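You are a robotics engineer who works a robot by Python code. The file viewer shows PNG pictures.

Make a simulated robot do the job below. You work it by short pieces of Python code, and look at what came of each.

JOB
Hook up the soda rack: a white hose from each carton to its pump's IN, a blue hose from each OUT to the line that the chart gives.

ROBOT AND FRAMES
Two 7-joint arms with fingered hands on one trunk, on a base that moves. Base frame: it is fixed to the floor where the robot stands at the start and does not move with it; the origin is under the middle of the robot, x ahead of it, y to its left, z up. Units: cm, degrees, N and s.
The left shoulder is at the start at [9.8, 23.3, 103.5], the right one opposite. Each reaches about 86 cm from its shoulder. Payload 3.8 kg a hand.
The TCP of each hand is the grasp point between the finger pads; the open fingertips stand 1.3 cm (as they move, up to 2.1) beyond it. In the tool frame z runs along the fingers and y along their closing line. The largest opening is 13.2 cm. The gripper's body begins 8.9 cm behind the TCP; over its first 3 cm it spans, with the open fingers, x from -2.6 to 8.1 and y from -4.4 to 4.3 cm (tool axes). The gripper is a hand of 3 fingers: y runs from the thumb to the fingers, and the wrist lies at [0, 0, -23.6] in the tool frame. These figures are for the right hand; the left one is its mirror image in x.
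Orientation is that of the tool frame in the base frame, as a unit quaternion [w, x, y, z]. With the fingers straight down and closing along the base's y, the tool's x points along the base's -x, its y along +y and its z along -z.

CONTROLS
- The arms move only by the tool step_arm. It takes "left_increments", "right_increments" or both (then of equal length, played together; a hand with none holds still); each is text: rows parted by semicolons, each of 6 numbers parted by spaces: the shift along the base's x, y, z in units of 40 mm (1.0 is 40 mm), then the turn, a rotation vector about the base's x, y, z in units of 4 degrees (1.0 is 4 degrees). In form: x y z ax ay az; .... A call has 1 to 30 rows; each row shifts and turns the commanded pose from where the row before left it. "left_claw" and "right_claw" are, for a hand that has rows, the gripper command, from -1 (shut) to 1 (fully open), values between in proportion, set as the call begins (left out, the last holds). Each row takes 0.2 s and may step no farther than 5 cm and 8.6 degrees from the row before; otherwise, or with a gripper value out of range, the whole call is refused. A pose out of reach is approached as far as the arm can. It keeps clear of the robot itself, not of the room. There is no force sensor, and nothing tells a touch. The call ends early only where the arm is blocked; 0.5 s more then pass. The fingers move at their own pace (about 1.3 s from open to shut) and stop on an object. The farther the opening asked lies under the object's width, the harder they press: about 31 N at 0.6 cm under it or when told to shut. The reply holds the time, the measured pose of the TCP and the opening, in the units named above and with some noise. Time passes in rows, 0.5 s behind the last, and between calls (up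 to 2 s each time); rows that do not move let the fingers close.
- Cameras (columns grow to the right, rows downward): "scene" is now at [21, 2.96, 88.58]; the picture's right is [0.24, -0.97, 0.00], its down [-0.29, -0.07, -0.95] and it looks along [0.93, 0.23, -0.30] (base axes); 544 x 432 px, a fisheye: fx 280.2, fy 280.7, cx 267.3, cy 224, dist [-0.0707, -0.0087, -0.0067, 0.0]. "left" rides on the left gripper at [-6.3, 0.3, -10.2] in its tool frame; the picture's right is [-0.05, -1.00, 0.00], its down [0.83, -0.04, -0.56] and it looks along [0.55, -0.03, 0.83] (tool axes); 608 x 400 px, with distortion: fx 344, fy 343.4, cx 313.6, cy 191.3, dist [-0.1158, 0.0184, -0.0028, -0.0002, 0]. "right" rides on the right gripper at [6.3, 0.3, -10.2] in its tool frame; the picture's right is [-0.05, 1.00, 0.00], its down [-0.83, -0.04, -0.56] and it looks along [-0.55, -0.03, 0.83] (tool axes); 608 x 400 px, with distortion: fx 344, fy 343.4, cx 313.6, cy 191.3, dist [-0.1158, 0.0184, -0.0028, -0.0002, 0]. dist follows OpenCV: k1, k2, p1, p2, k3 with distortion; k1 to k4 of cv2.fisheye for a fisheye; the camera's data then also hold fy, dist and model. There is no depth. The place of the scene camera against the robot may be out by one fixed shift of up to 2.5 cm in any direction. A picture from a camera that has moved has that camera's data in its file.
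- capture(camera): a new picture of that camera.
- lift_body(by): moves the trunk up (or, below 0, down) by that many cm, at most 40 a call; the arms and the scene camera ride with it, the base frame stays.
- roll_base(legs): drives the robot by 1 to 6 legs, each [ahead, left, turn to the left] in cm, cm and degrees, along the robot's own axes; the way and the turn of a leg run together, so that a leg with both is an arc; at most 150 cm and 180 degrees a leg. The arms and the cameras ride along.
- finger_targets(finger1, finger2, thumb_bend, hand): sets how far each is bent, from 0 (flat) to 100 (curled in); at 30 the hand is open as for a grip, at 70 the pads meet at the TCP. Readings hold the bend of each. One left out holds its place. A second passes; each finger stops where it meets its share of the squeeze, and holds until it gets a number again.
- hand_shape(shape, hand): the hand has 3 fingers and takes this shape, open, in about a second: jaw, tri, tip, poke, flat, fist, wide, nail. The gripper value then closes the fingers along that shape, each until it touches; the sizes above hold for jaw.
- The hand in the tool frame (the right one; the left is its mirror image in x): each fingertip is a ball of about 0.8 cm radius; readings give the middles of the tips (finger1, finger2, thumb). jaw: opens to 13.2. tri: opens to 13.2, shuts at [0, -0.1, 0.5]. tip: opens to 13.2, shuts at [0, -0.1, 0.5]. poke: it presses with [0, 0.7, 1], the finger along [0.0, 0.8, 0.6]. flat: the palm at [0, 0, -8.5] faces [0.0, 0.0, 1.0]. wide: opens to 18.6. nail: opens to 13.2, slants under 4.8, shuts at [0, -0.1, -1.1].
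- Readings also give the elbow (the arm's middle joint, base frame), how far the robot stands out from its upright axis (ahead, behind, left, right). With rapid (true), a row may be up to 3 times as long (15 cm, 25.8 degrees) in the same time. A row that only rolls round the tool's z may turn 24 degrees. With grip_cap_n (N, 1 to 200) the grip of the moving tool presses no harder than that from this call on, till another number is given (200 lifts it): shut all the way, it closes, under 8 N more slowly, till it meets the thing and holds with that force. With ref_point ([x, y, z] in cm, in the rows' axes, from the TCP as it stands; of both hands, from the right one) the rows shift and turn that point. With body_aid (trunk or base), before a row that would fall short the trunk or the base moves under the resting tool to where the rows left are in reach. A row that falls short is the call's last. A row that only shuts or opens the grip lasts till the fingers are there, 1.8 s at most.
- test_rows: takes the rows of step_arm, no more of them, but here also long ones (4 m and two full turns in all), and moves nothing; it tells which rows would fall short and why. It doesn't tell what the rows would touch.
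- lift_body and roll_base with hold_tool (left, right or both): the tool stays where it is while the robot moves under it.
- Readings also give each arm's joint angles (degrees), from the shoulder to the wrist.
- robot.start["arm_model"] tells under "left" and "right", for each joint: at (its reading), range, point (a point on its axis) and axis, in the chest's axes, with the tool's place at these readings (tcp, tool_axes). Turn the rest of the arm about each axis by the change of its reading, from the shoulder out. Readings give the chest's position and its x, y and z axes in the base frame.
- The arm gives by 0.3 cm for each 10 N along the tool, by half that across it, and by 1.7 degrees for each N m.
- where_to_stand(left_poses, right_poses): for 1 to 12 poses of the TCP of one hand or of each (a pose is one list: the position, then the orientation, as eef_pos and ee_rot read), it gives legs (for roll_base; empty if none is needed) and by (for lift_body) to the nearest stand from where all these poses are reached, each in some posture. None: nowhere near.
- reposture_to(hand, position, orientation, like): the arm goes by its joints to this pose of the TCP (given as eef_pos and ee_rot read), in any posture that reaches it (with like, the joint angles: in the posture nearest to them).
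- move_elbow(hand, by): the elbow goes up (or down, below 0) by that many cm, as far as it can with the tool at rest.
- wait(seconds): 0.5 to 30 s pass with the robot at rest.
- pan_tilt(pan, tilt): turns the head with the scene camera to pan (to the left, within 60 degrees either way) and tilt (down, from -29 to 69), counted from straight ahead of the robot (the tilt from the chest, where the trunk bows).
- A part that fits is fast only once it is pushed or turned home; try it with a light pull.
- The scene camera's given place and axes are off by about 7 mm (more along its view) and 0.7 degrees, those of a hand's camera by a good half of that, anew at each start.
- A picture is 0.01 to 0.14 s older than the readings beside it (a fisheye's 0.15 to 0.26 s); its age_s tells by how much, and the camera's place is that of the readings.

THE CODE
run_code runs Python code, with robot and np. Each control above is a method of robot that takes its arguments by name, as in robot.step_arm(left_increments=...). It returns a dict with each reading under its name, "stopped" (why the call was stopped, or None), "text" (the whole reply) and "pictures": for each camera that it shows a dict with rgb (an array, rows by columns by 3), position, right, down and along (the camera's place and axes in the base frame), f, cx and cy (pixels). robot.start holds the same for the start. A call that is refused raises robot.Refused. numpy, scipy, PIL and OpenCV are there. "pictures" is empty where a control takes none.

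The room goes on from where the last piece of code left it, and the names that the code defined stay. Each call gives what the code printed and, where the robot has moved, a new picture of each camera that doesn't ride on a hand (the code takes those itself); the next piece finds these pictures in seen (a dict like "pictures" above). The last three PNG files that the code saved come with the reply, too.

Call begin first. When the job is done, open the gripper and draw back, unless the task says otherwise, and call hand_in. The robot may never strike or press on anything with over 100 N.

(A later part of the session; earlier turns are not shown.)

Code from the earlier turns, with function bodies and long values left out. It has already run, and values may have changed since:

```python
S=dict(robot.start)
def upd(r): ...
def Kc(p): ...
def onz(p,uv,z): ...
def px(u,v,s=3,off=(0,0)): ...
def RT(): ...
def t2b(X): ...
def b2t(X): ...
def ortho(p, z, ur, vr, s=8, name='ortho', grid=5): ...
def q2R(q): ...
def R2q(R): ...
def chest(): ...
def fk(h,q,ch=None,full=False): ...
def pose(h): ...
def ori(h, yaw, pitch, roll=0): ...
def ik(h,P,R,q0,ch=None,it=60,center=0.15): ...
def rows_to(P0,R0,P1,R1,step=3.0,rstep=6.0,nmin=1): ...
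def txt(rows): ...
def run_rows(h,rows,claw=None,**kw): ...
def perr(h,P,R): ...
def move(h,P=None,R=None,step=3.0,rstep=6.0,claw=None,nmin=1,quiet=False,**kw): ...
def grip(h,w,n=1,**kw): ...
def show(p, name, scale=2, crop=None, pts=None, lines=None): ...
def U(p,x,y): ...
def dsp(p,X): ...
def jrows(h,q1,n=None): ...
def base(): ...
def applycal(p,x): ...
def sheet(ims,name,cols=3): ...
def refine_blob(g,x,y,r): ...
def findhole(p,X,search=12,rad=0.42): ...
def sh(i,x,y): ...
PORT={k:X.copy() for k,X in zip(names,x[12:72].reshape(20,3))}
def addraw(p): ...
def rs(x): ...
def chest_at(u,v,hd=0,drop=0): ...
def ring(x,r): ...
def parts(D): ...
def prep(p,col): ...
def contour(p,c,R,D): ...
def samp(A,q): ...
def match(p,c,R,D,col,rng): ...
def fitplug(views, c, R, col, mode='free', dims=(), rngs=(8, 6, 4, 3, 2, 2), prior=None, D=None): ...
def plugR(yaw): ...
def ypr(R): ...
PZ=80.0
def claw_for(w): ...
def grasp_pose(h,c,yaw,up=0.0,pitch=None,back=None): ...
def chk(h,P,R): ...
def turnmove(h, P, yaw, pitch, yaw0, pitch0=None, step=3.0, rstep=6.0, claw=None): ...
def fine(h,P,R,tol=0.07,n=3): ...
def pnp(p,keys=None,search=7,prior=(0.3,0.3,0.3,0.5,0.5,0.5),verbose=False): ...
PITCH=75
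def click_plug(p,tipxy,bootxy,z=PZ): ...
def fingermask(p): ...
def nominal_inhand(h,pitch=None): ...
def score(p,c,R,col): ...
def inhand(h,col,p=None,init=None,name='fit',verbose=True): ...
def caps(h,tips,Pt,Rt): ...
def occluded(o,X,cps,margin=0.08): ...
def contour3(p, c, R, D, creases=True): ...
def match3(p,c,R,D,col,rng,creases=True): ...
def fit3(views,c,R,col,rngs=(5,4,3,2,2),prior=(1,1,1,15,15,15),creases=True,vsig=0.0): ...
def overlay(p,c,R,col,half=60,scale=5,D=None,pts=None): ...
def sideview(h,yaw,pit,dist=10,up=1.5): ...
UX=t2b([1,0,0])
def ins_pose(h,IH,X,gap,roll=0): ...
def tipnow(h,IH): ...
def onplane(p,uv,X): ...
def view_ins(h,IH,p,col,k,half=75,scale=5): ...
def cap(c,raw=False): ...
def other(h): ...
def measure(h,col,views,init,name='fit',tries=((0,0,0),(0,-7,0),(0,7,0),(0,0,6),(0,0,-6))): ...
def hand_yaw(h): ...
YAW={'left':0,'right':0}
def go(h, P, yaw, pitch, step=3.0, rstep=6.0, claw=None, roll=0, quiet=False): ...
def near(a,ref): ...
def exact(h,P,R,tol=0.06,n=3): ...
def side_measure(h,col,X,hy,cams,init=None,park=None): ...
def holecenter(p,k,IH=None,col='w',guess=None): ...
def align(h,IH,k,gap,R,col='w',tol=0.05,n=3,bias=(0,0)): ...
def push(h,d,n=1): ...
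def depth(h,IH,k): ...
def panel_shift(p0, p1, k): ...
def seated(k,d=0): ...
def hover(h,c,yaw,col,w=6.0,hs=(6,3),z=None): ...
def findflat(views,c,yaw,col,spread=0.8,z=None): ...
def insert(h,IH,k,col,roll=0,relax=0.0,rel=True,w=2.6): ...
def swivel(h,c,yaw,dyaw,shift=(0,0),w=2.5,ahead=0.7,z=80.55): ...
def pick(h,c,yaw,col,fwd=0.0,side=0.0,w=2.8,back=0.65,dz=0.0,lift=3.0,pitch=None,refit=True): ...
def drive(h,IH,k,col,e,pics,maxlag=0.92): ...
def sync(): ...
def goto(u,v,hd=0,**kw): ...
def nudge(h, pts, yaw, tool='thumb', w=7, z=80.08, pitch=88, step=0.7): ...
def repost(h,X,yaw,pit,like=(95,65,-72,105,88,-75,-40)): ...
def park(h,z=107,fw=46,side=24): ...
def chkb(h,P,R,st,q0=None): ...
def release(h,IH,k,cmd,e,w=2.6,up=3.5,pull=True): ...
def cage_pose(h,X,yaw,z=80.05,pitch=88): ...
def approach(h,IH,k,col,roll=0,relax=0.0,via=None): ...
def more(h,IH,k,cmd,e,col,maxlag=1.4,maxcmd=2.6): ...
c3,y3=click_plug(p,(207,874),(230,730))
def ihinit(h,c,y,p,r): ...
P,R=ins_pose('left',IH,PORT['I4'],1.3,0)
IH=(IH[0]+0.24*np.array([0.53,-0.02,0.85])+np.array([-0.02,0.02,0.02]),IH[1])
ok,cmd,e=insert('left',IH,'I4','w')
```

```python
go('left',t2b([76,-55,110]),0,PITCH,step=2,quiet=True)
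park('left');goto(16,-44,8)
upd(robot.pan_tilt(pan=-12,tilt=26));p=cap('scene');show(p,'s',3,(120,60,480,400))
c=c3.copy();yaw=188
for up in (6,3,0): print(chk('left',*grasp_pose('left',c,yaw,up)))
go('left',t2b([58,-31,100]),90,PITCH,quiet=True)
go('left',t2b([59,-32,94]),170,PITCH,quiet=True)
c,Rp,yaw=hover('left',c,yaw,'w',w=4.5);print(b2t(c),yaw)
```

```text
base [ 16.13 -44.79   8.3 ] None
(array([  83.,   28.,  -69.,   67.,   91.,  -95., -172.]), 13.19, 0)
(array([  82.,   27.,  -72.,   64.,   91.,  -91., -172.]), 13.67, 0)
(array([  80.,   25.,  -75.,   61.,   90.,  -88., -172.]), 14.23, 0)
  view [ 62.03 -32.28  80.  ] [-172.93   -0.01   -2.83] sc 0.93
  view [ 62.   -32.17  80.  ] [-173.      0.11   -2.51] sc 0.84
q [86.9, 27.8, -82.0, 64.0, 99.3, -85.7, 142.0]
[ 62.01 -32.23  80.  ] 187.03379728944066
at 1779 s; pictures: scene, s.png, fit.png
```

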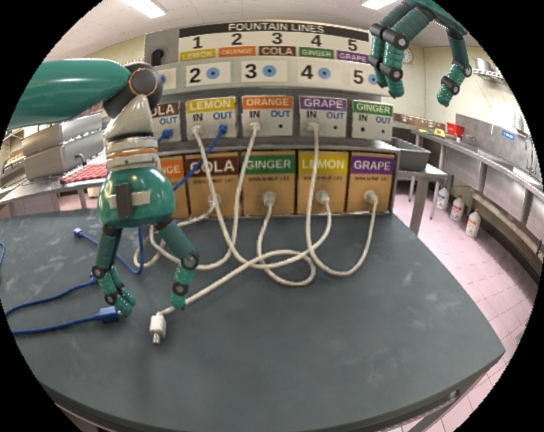

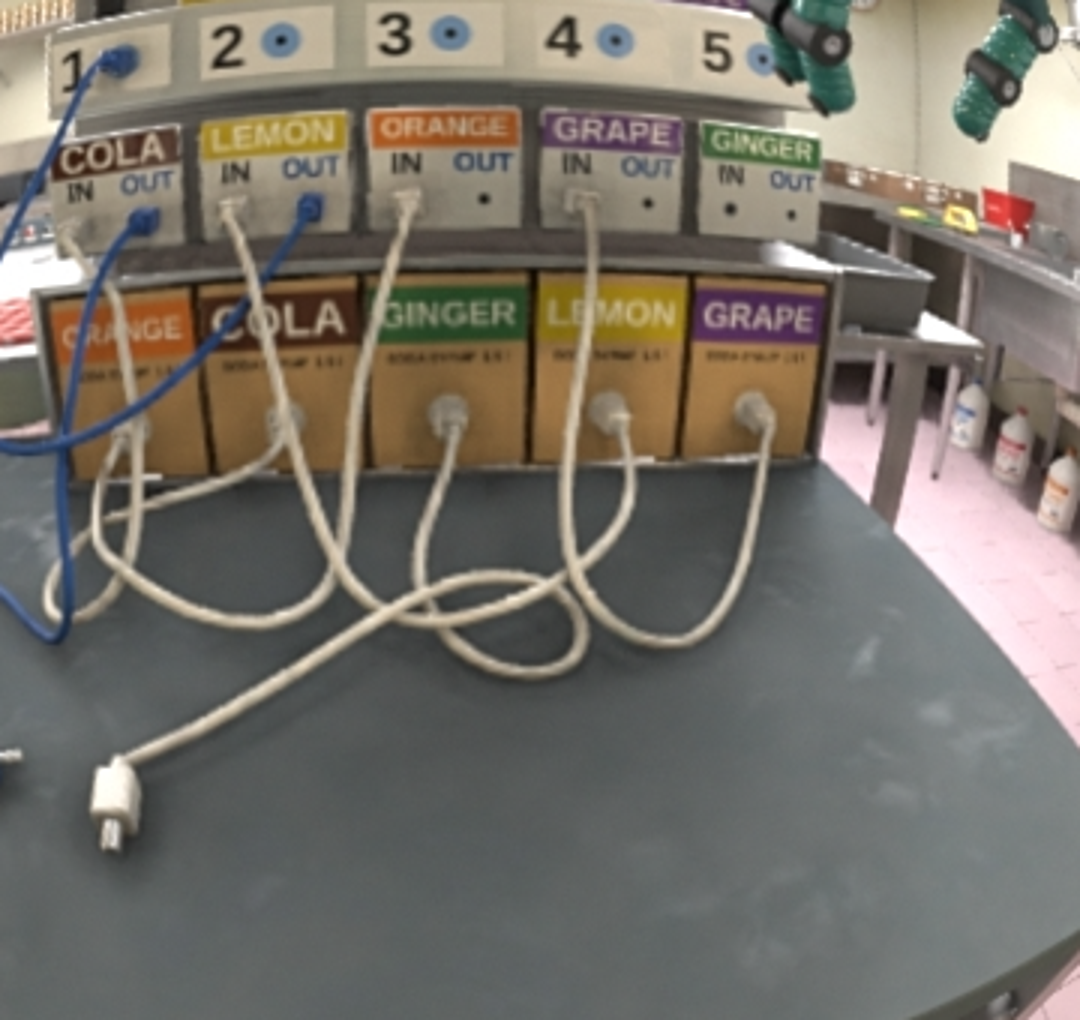

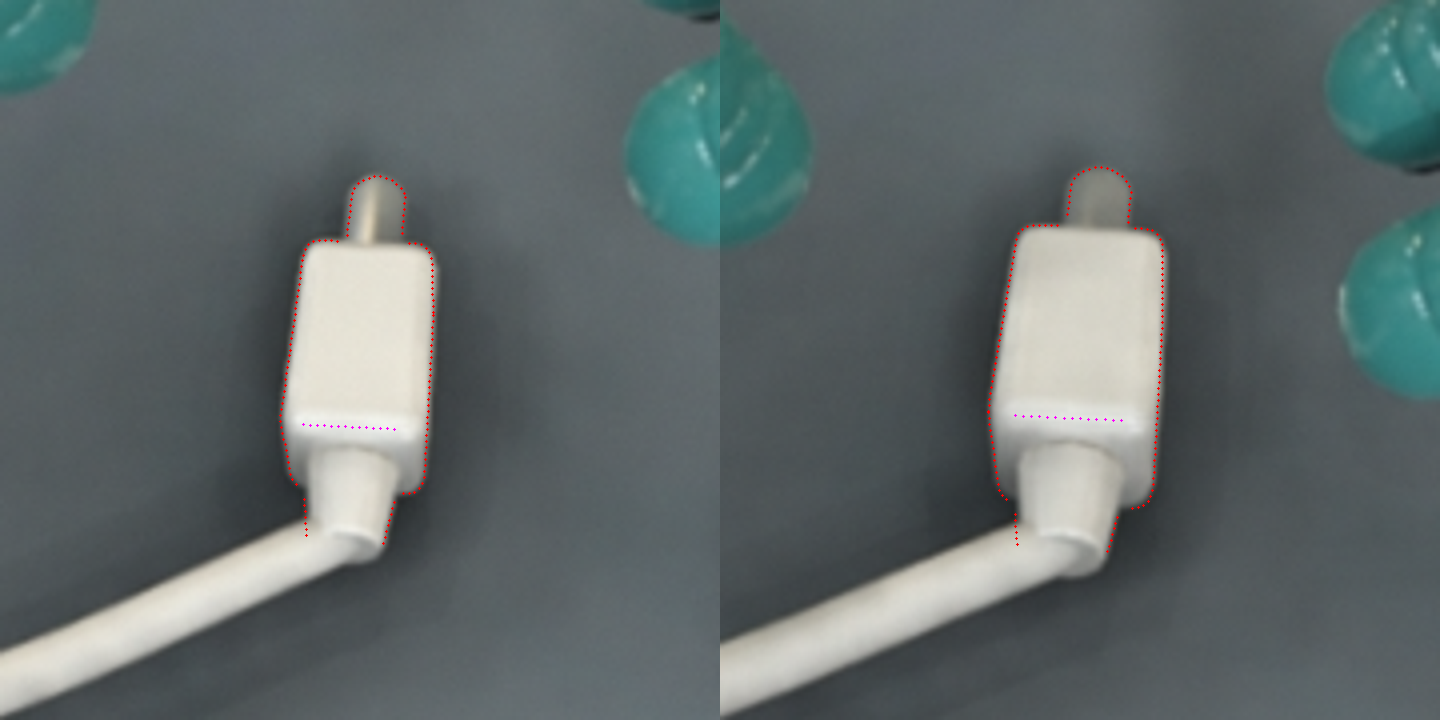

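```python
vs=pick('left',c,yaw,'w')
assert 1.0<S['left_gripper_width']<1.45
ps=[]
for X,y in [((66,-35,91),140),((71,-41,98),70),((75,-49,101),20),((78,-57,102),-15)]:
    go('left',t2b(X),y,PITCH,step=1.0,quiet=True);ps.append(cap('scene'))
sheet([show(q,None,3,(140,90,440,330)) for q in ps],'s',2)
```

```text
view [ 61.98 -32.23  79.96] [-172.52    0.13    0.28] sc 0.82
  correction (fwd,left,up) [ 0.05 -0.14 -0.08] yaw 0.4
closed [[-1.14, 1.23, 0.47], [1.2, 1.41, 0.36], [-0.03, -1.31, 0.3]] 1.31
left at [ 75.35 -50.31 101.14] err [-2.65  6.69 -0.86] q [114.1, -10.0, -77.8, 10.4, 88.9, -83.3, -40.0]
Traceback (most recent call last):
  File "code188", line 5, in <module>
    go('left',t2b(X),y,PITCH,step=1.0,quiet=True);ps.append(cap('scene'))
    ~~^^^^^^^^^^^^^^^^^^^^^^^^^^^^^^^^^^^^^^^^^^^
  File "code55", line 15, in go
    if bad: raise RuntimeError('fell short')
            ^^^^^^^^^^^^^^^^^^^^^^^^^^^^^^^^
RuntimeError: fell short
at 1794 s; pictures: scene, pick.png
```

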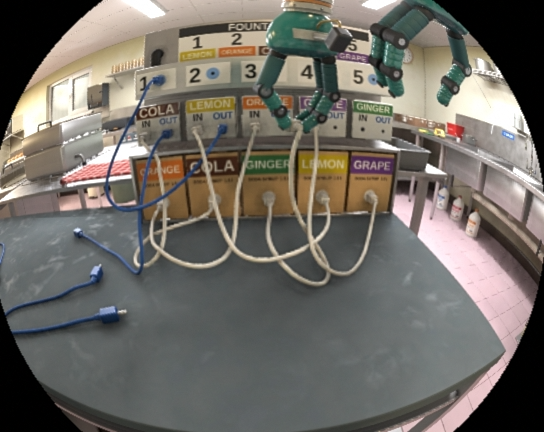

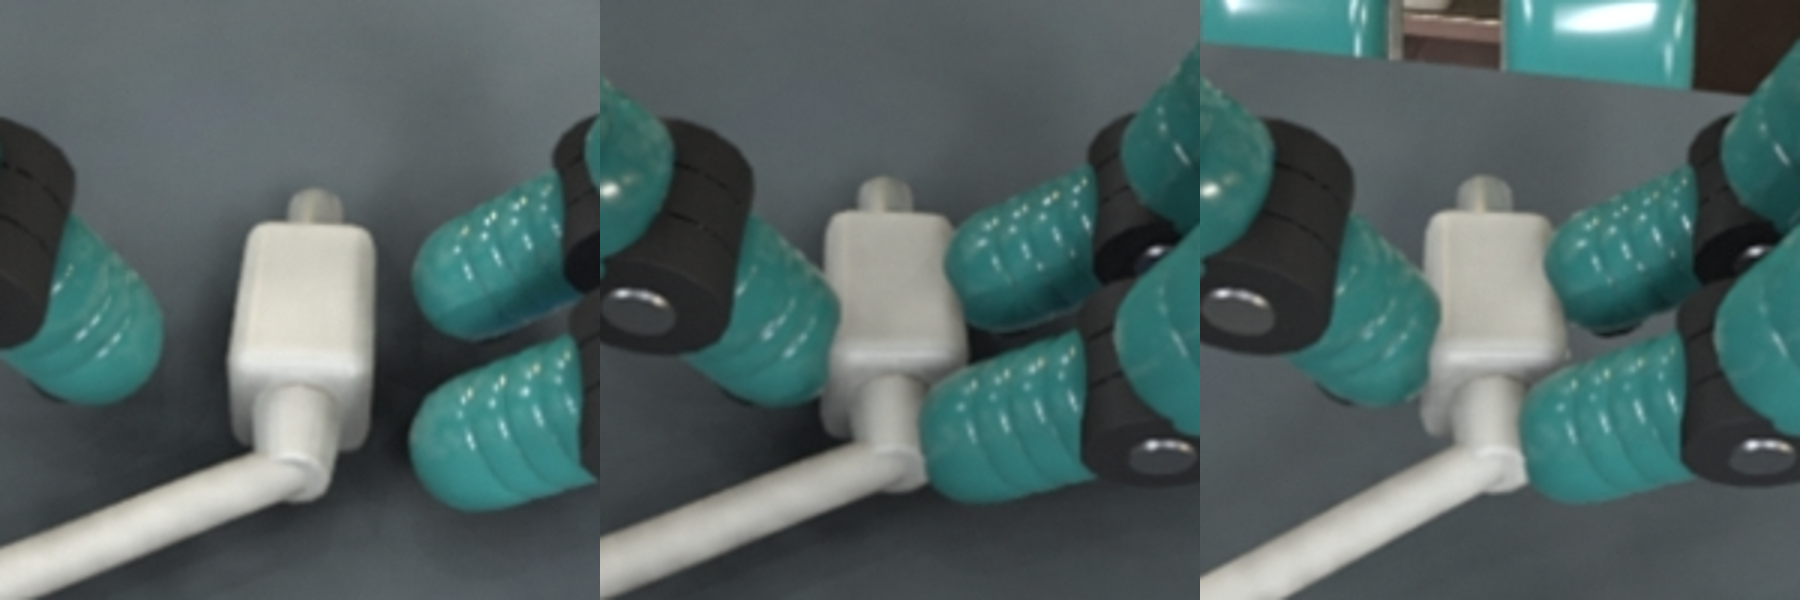

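```python
YAW['left']=15
go('left',t2b([74,-48,101]),15,PITCH,step=1.0,quiet=True)
goto(17,-62,8,hold_tool='left');goto(19.3,-68,-22,hold_tool='left');print(b2t(pose('left')[0]));assert abs(base()[2]+22)<2
upd(robot.pan_tilt(pan=30,tilt=22))
go('left',t2b([77,-59,102]),-20,PITCH,step=1.0,quiet=True)
p=cap('scene');show(p,'s',3,(60,60,400,380))
```

```text
base [ 17.   -61.97   8.2 ] None
base [ 18.86 -67.72 -22.1 ] None
[ 73.93 -47.91 100.81]
at 1809 s; pictures: scene, s.png
```

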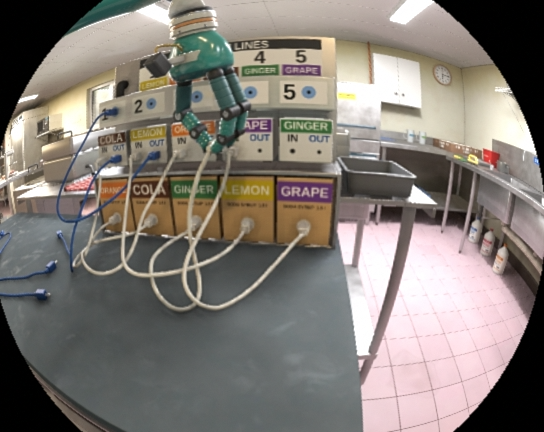

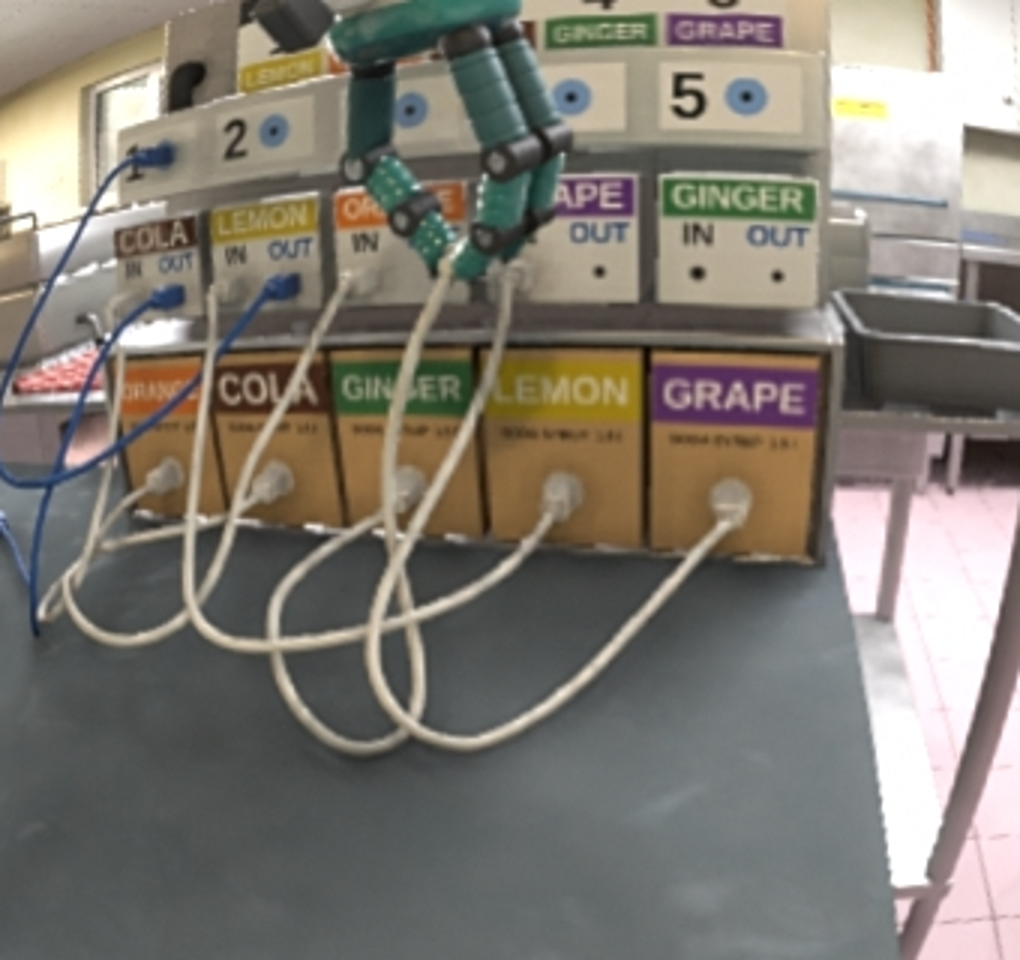

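```python
IH,views=side_measure('left','w',(75,-61,103),-20,[(74,54,10,2.3),(82,64,9,3.3)],init=ihinit('left',[0.68,0.03,0.98],6,-1,5))
park('right')
```

```text
sc 0.69 c [ 0.76 -0.08  1.01] tip [ 3.46 -0.3   1.72] ypr [ 4.54 -0.23  1.7 ] off 0.03
  sc 0.68 c [ 0.77 -0.07  0.99] tip [ 3.44 -0.37  1.76] ypr [6.01 1.11 4.98] off 0.03
  sc 0.67 c [ 0.76 -0.05  0.98] tip [ 3.42 -0.41  1.74] ypr [ 7.38  1.05 10.03] off 0.04
at 1823 s; pictures: scene, fit.png
```

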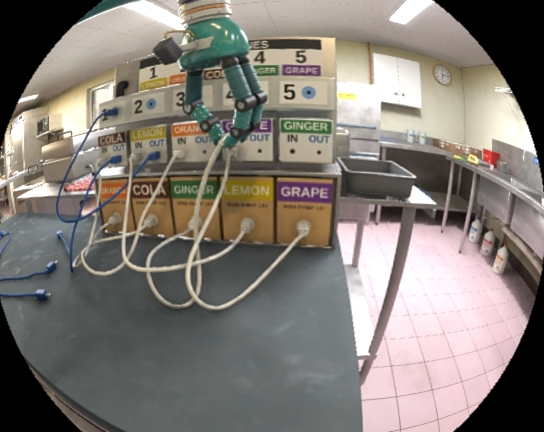

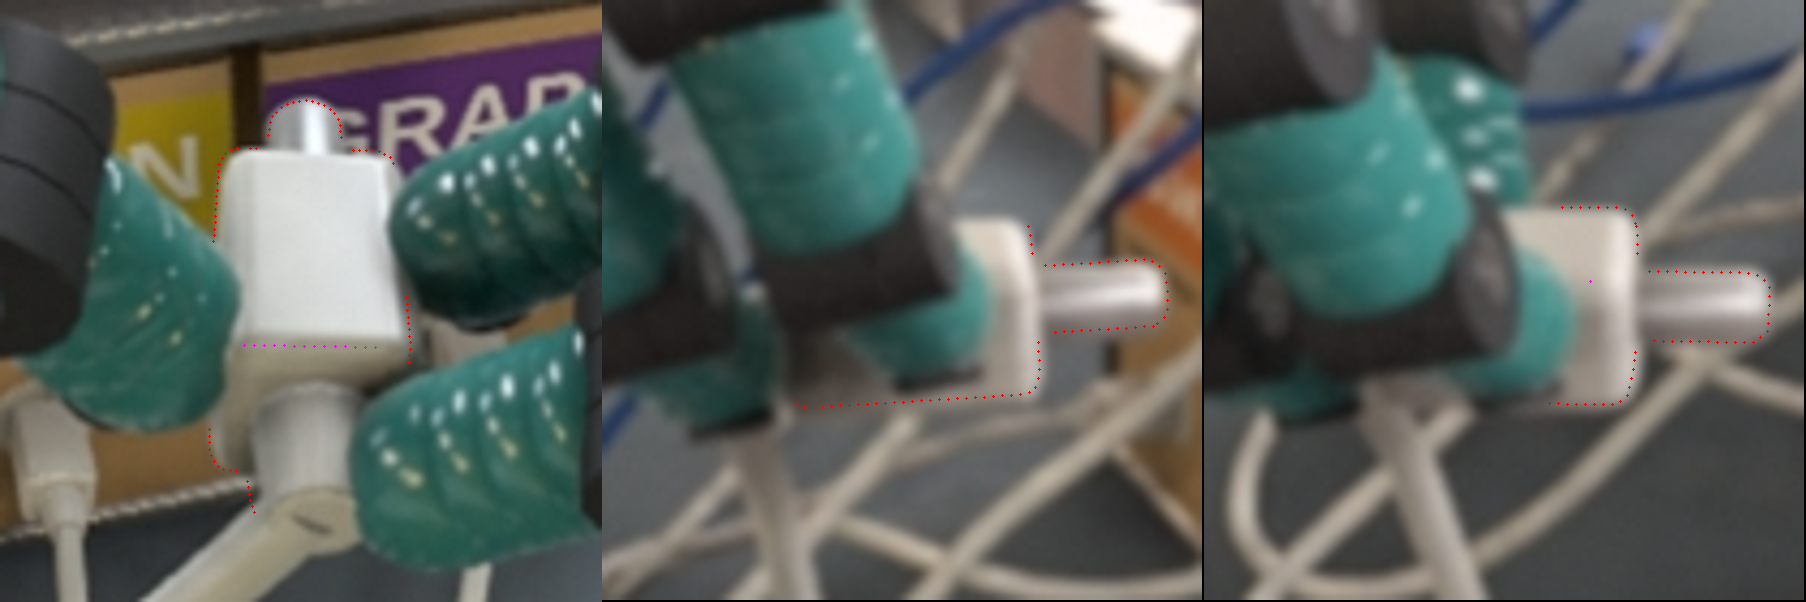

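```python
go('left',t2b([80,-66,102]),-8,PITCH,step=1.0,quiet=True)
goto(19.3,-78,-22,hold_tool='left');upd(robot.pan_tilt(pan=38,tilt=22))
go('left',t2b([86,-67.8,100]),-5,PITCH,step=0.8,quiet=True)
P,R=ins_pose('left',IH,PORT['I5'],1.3,0);print(b2t(P),chk('left',P,R),chk('left',P+3.3*UX,R))
p=cap('scene');show(p,'s',3,(60,60,400,380));show(cap('left'),'l',1.5)
```

```text
base [ 19.29 -78.15 -21.7 ] None
[ 89.51 -67.82  99.21] (array([ 90.,  65., -77.,  73.,  87., -77., -45.]), 0.0, 38) (array([ 91.,  60., -76.,  60.,  88., -77., -52.]), 0.0, 38)
at 1831 s; pictures: scene, s.png, l.png
```

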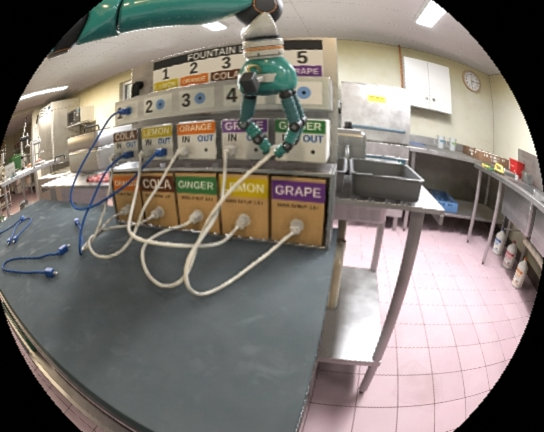

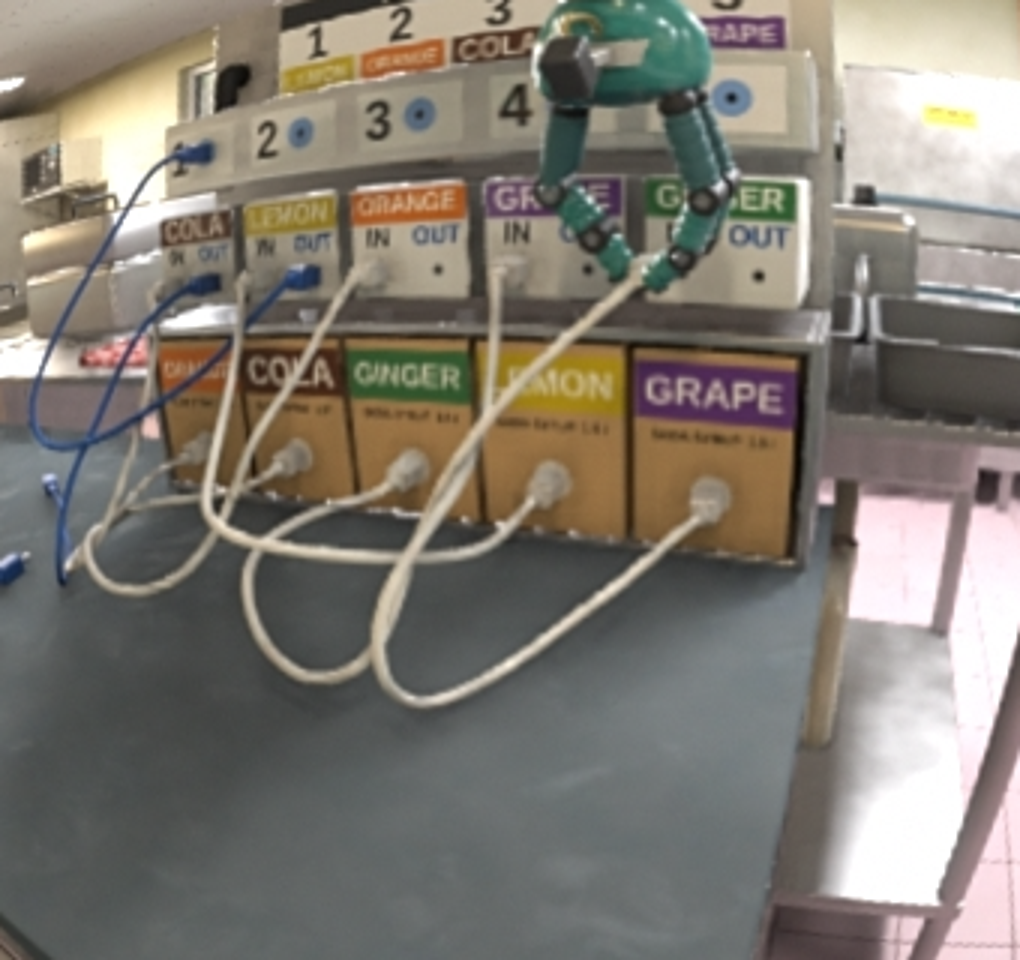

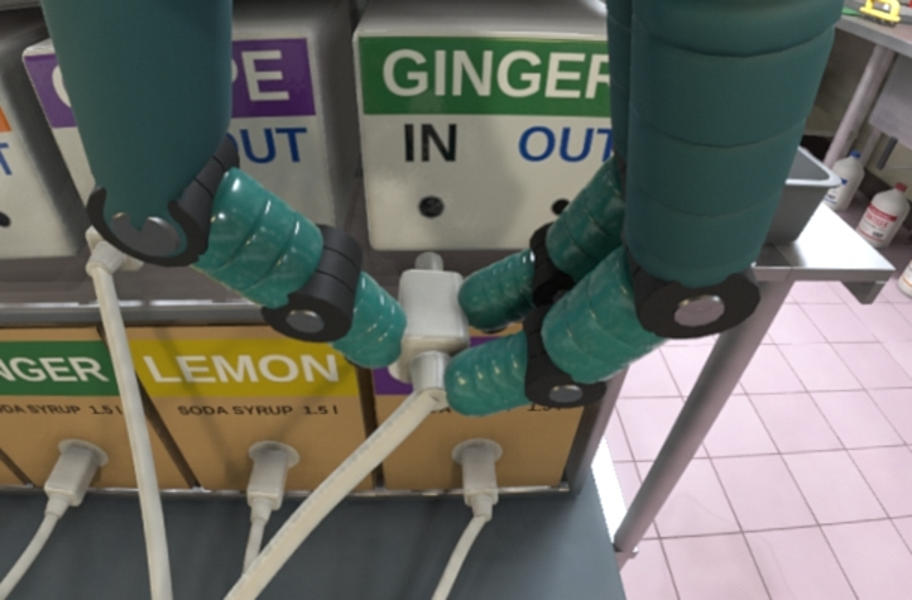

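```python
ok,cmd,e=insert('left',IH,'I5','w');print(ok,cmd,e)
```

```text
gap 1.48  dv -0.03 dz 0.10 | hole off [-0.06  0.12] r 0.46 con 100 n 38
  gap 1.10  dv 0.10 dz -0.07 | hole off [-0.07 -0.  ] r 0.46 con 99 n 36
  gap 0.68  dv -0.17 dz 0.08 | hole off [ 0.   -0.05] r 0.47 con 82 n 25
  gap 0.64  dv 0.08 dz -0.03 | hole off [-0.   -0.03] r 0.46 con 92 n 28
  gap 0.72  dv -0.02 dz -0.01 | hole off [-0.06 -0.12] r 0.46 con 88 n 28
  cmd 0.10 [ 0.14 -0.09 -0.07]
  cmd 0.50 [ 0.4   0.02 -0.03]
  cmd 0.80 [ 0.73 -0.   -0.07]
  cmd 1.10 [ 0.85 -0.01 -0.01]
  cmd 1.40 [ 1.   -0.01 -0.09]
  cmd 1.70 [ 1.29 -0.07 -0.04]
  cmd 2.00 [ 1.49 -0.1  -0.06]
  cmd 2.30 [ 1.59 -0.03 -0.01]
  after light pull [ 1.42 -0.07  0.  ]
True 2.3 [ 1.59 -0.03 -0.01]
at 1844 s; pictures: scene, ins.png
```

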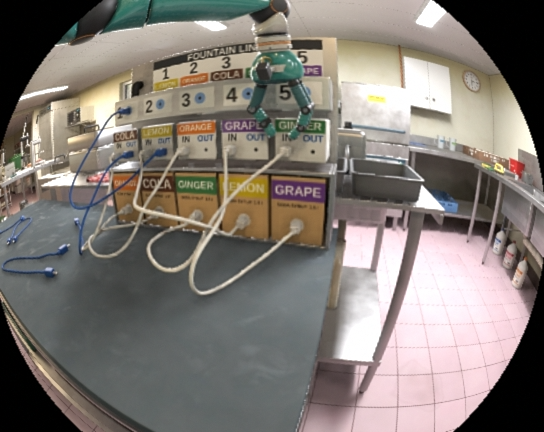

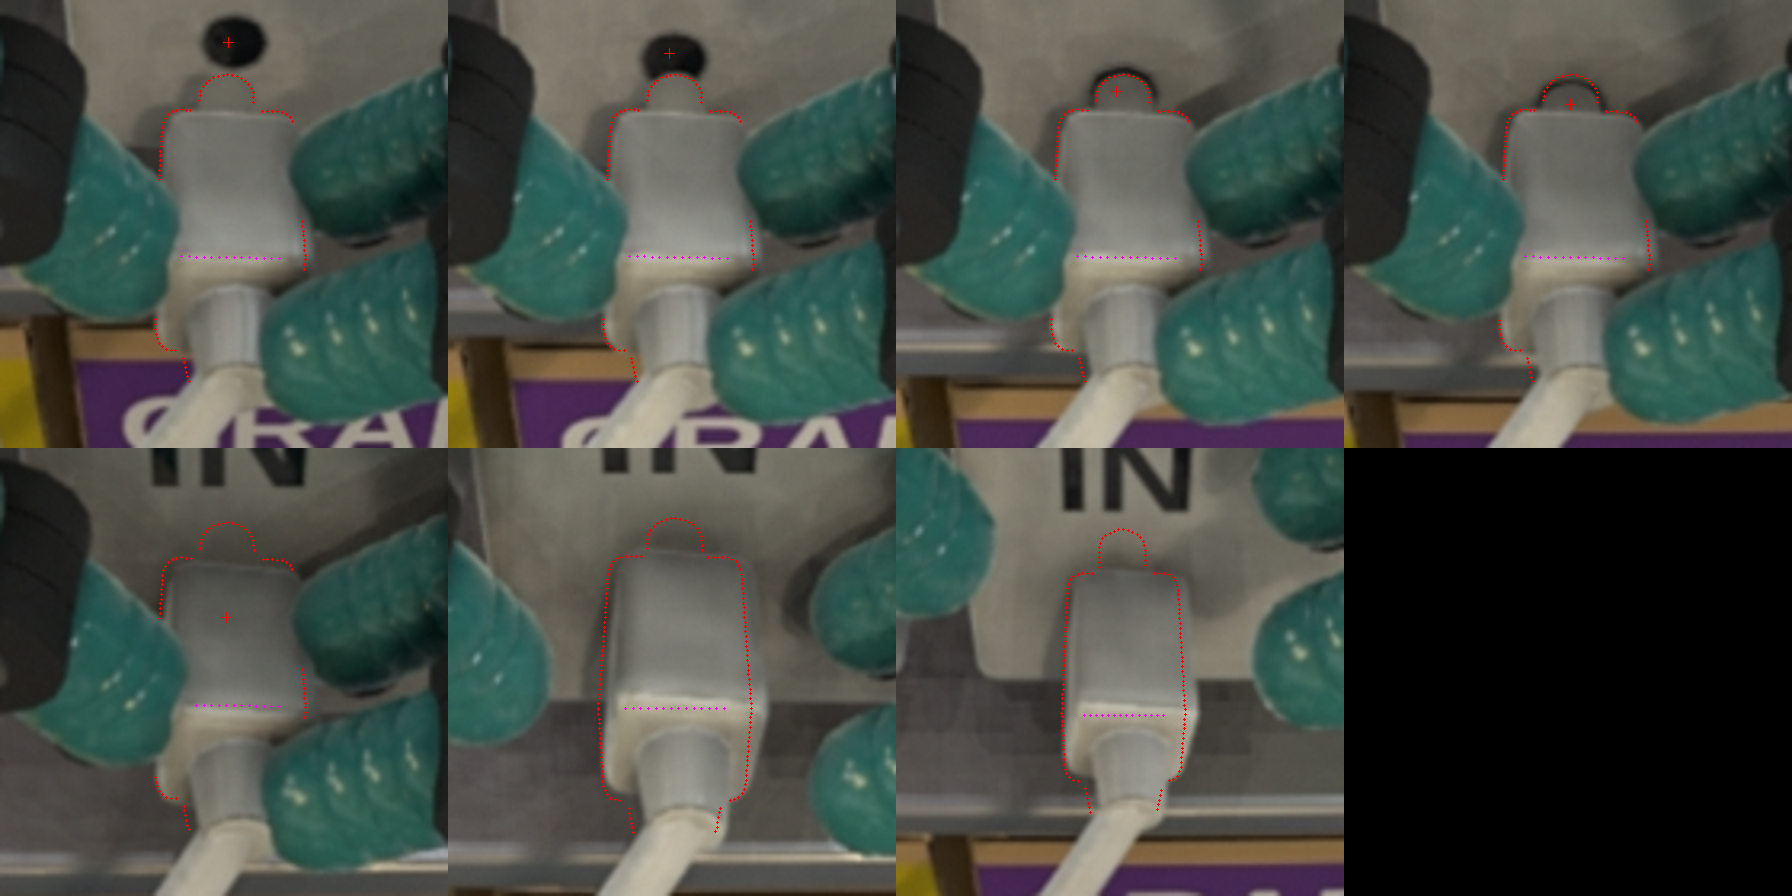

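```python
go('left',t2b([76,-66,110]),0,PITCH,step=2,quiet=True)
park('left');goto(14,-60,-10);goto(14,-33,0)
upd(robot.pan_tilt(pan=0,tilt=26));p=cap('scene');ortho(p,79.9,(47,95),(-80,15),14,'o')
c=t2b([62.8,-24.7,PZ]);yaw=-72
go('left',t2b([60,-22,95]),-60,PITCH,quiet=True)
c,Rp,yaw=hover('left',c,yaw,'b');print(b2t(c),yaw)
```

```text
base [ 14.1 -59.6 -10.5] None
base [ 13.97 -33.45   0.  ] None
  view [ 63.18 -24.11  80.  ] [-68.59   0.18  -1.32] sc 0.71
  view [ 63.27 -24.37  80.  ] [-68.98   0.15  -1.44] sc 0.77
q [80.7, 49.9, -80.8, 95.6, 84.9, -60.3, -100.0]
[ 63.22 -24.24  80.  ] -68.78385478746992
at 1861 s; pictures: scene, o.png, fit.png
```

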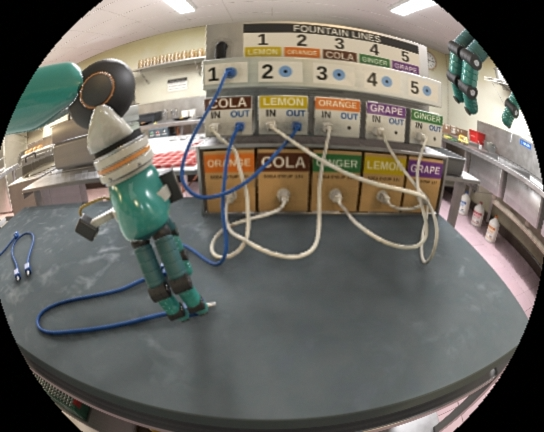

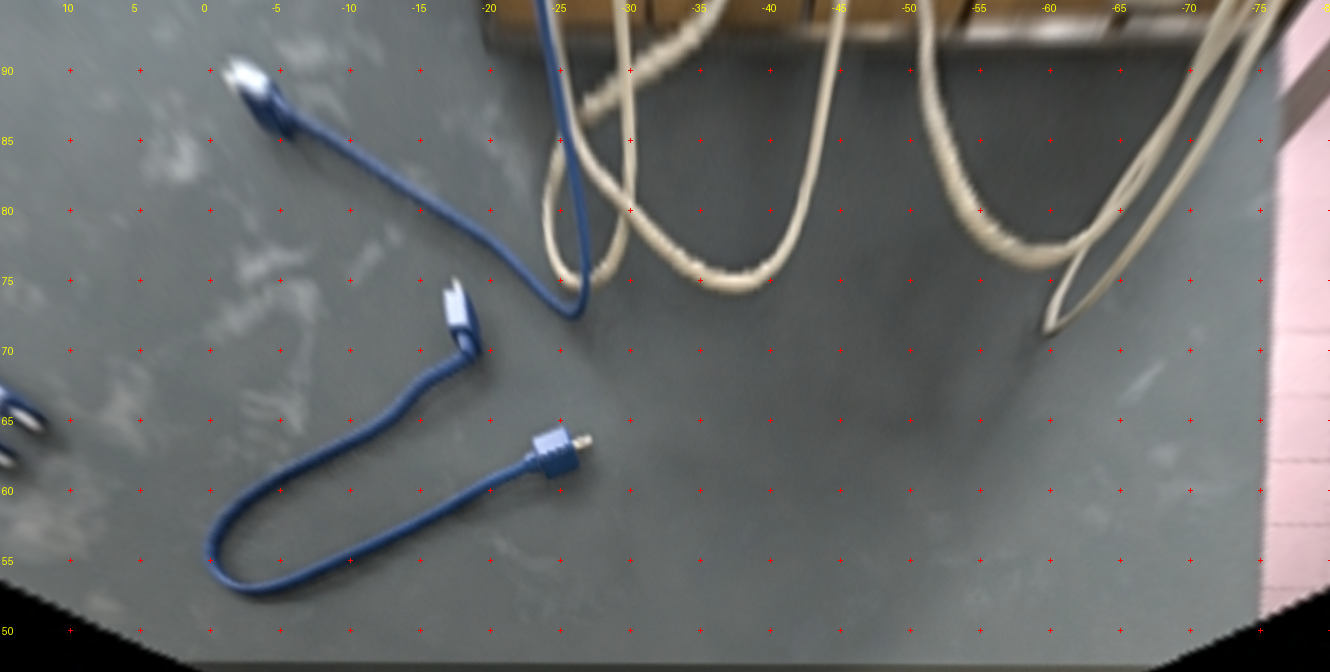

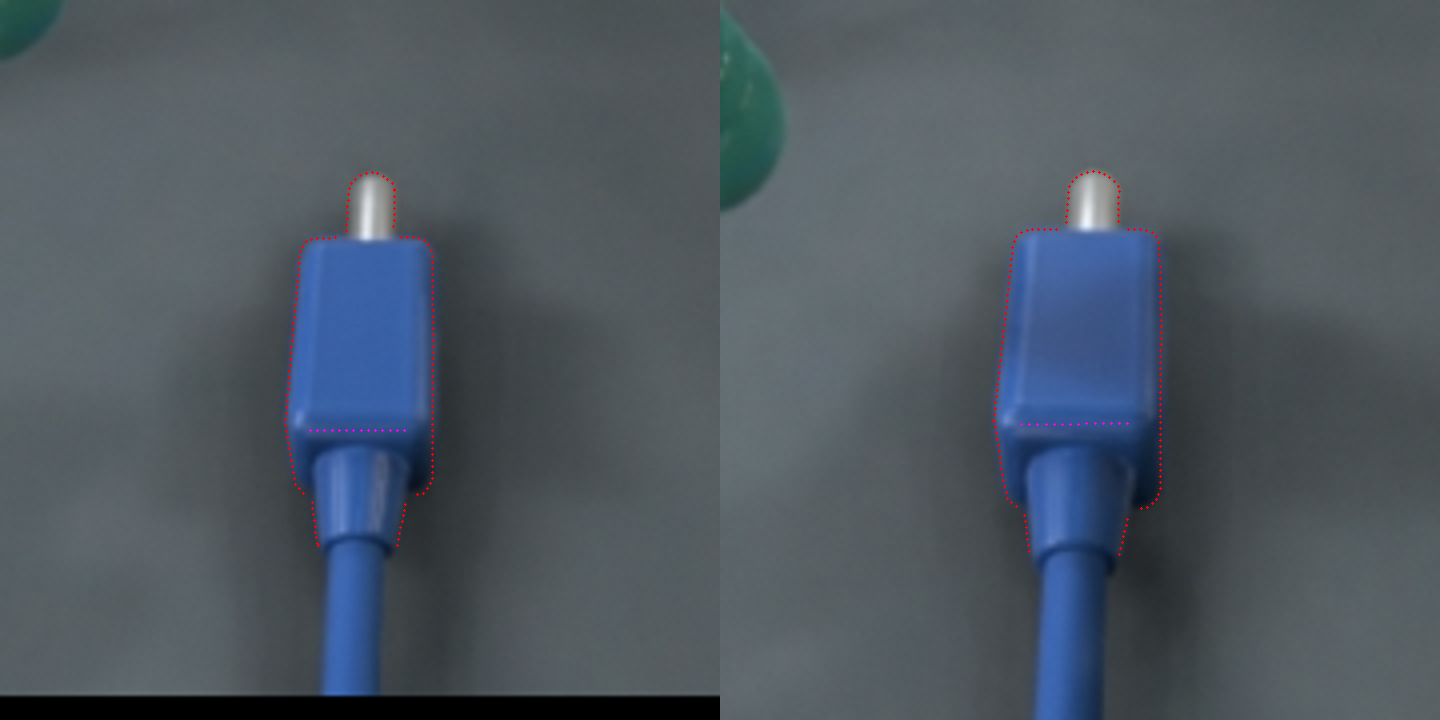

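```python
c=t2b([63.27,-24.37,PZ]);vs=pick('left',c,yaw,'b')
assert 1.0<S['left_gripper_width']<1.45
ps=[]
for X,y,pt in [((62,-19,94),-55,68),((64,-15,110),-35,55),((67,-15,126),-15,42),((68,-17,141),-5,33)]:
    go('left',t2b(X),y,pt,step=1.1,quiet=True);ps.append(cap('scene'))
upd(robot.wait(seconds=2))
go('left',t2b([61,-30,141]),-5,33,step=0.7,quiet=True);upd(robot.wait(seconds=5))
p=cap('scene');show(p,'s',2)
```

```text
view [ 63.2  -24.24  79.96] [-68.3    0.32   0.58] sc 0.73
  correction (fwd,left,up) [-0.08 -0.   -0.11] yaw 0.5
  view [ 63.15 -24.13  79.99] [-68.41   0.38  -0.51] sc 0.67
  correction (fwd,left,up) [-0.04 -0.04 -0.04] yaw -0.1
closed [[-1.22, 0.97, 0.41], [1.24, 1.19, 0.45], [0.02, -1.51, 0.23]] 1.29
at 1894 s; pictures: scene, pick.png, s.png
```

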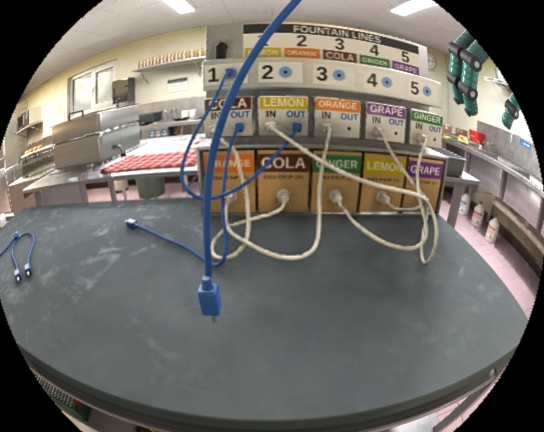

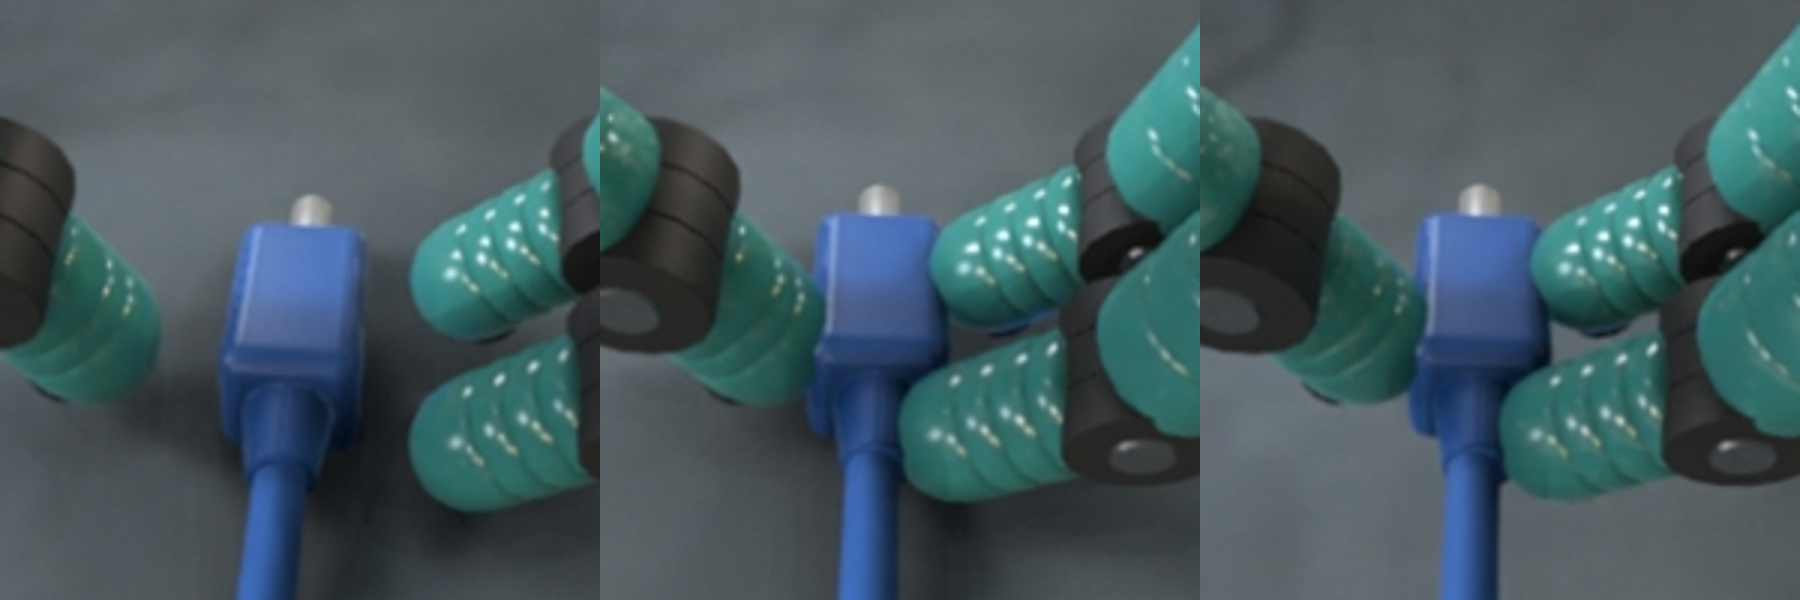

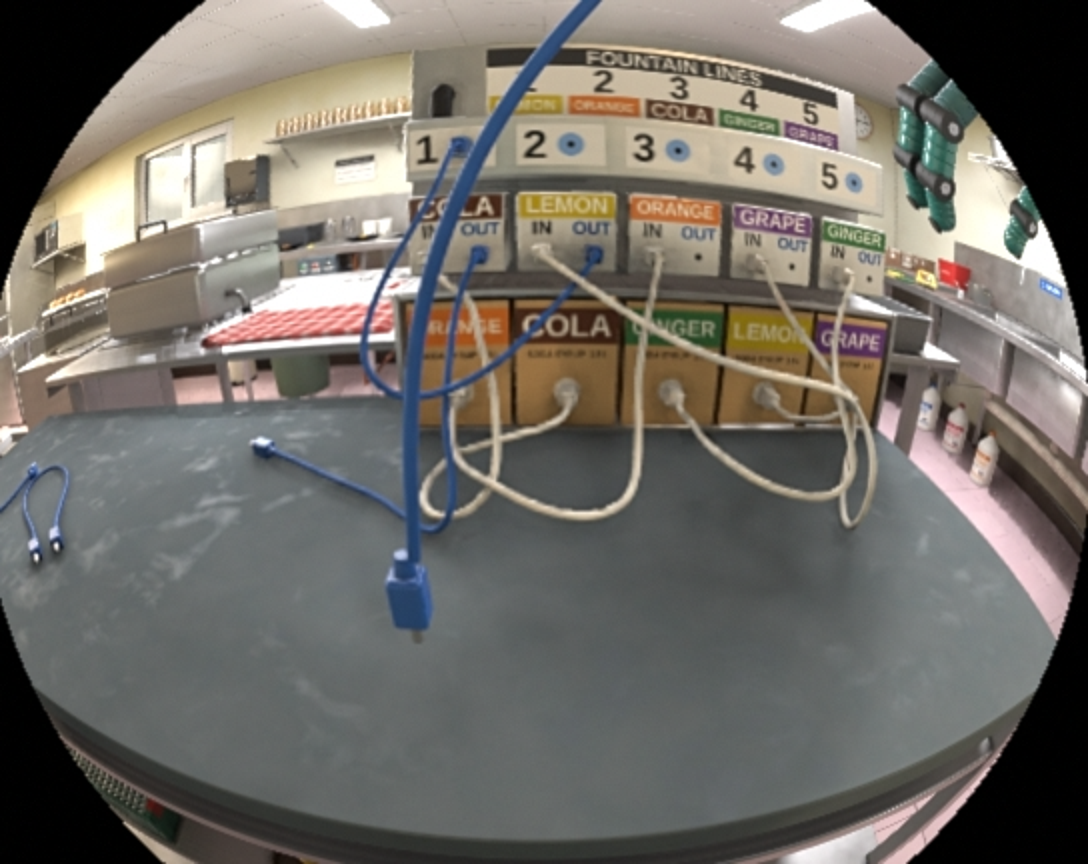

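```python
ps=[]
for X,y,pt in [((61,-29,135),-5,33),((65,-35,129),-8,35),((71,-42,121),-12,42)]:
    go('left',t2b(X),y,pt,step=0.7,quiet=True);ps.append(cap('scene'))
goto(17,-50,-12,hold_tool='left')
go('left',t2b([76,-49,112]),-20,54,step=0.7,quiet=True)
goto(19.3,-57,-22,hold_tool='left');assert abs(base()[2]+22)<2
upd(robot.pan_tilt(pan=35,tilt=24))
IH,views=side_measure('left','b',(77,-50,106),-25,[(69,52,10,2.2),(77,63,9,3.2)],init=ihinit('left',[0.7,0.03,1.0],6,-2,5))
park('right')
```

```text
base [ 16.64 -49.91 -11.8 ] None
base [ 19.39 -57.31 -22.1 ] None
  sc 0.63 c [ 0.79 -0.21  1.01] tip [ 3.48 -0.47  1.7 ] ypr [ 5.36 -0.72  3.13] off 0.05
  sc 0.62 c [ 0.78 -0.21  1.01] tip [ 3.48 -0.47  1.7 ] ypr [ 5.36 -0.74  3.09] off 0.05
  sc 0.59 c [ 0.75 -0.21  1.05] tip [ 3.47 -0.47  1.63] ypr [ 5.46 -2.96  3.66] off 0.06
at 1935 s; pictures: scene, fit.png
```

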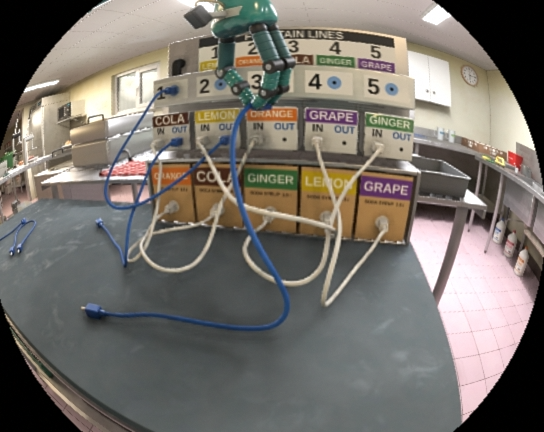

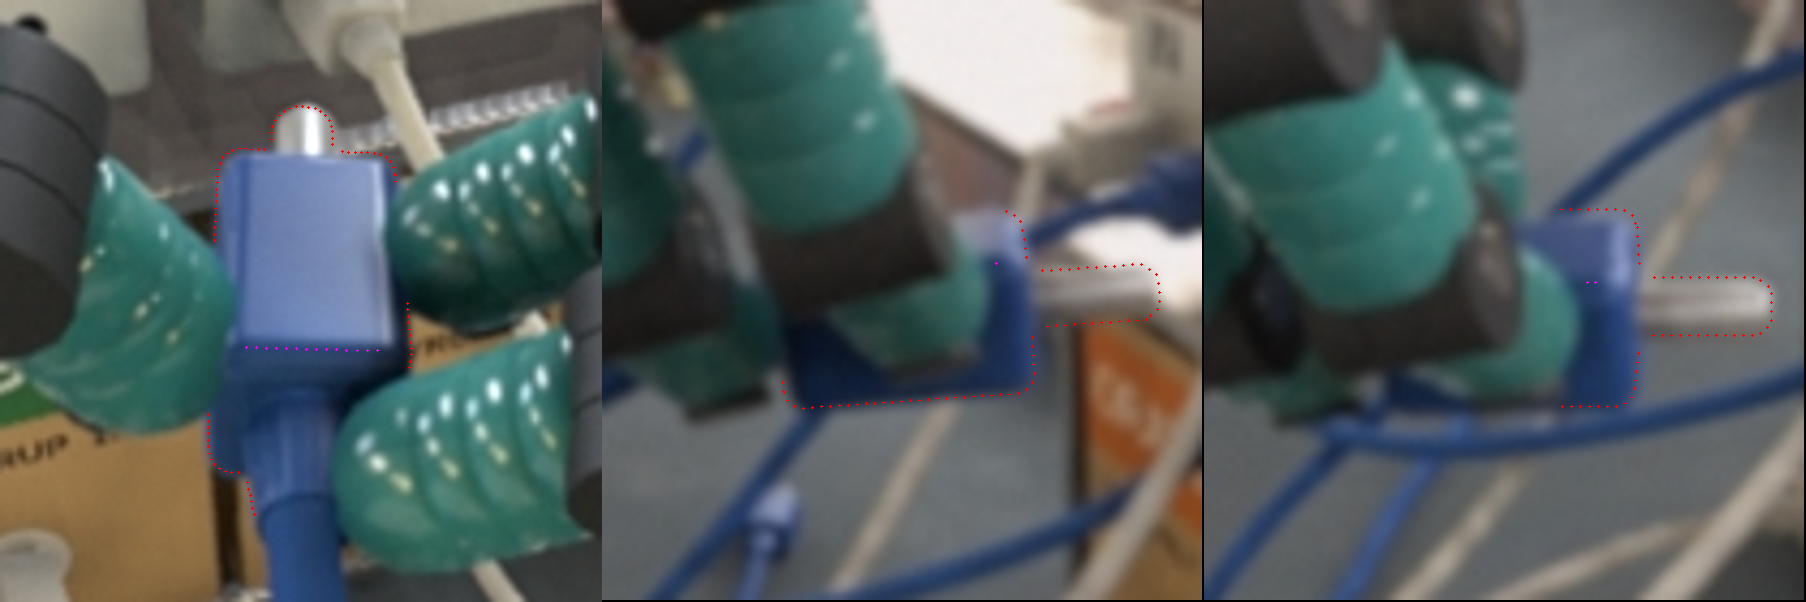

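```python
go('left',t2b([84,-50.5,103]),-6,PITCH,step=1.0,quiet=True)
goto(19.3,-62,-22,hold_tool='left')
P,R=ins_pose('left',IH,PORT['O3'],1.3,0);print(b2t(P),chk('left',P,R),chk('left',P+3.3*UX,R))
ok,cmd,e=insert('left',IH,'O3','b',w=2.4);print(ok,cmd,e)
```

```text
base [ 19.41 -61.64 -22.5 ] None
[ 89.48 -50.57  99.22] (array([ 90.,  67., -76.,  74.,  88., -77., -46.]), 0.0, 38) (array([ 90.,  62., -76.,  61.,  88., -78., -53.]), 0.0, 37)
  gap 1.52  dv -0.12 dz -0.04 | hole off [ 0. -0.] r 0.36 con 89 n 45
  gap 1.15  dv -0.01 dz 0.03 | hole off [ 0.13 -0.06] r 0.36 con 86 n 39
  gap 0.62  dv -0.06 dz -0.11 | hole off [ 0.11 -0.1 ] r 0.35 con 87 n 31
  gap 0.53  dv 0.09 dz 0.05 | hole off [ 0.02 -0.12] r 0.36 con 88 n 23
  gap 0.48  dv 0.00 dz 0.05 | hole off [ 0.05 -0.07] r 0.36 con 86 n 20
  cmd 0.10 [ 0.02 -0.   -0.07]
  cmd 0.50 [ 0.3  -0.1  -0.02]
  cmd 0.80 [ 0.58 -0.01 -0.08]
  cmd 1.10 [ 0.75 -0.   -0.11]
  cmd 1.40 [0.94 0.05 0.  ]
  cmd 1.70 [ 1.09 -0.08 -0.11]
  cmd 2.00 [ 1.52 -0.06 -0.03]
  cmd 2.30 [ 1.53 -0.04  0.04]
  after light pull [ 1.41 -0.04 -0.05]
True 2.3 [ 1.53 -0.04  0.04]
at 1953 s; pictures: scene, ins.png
```

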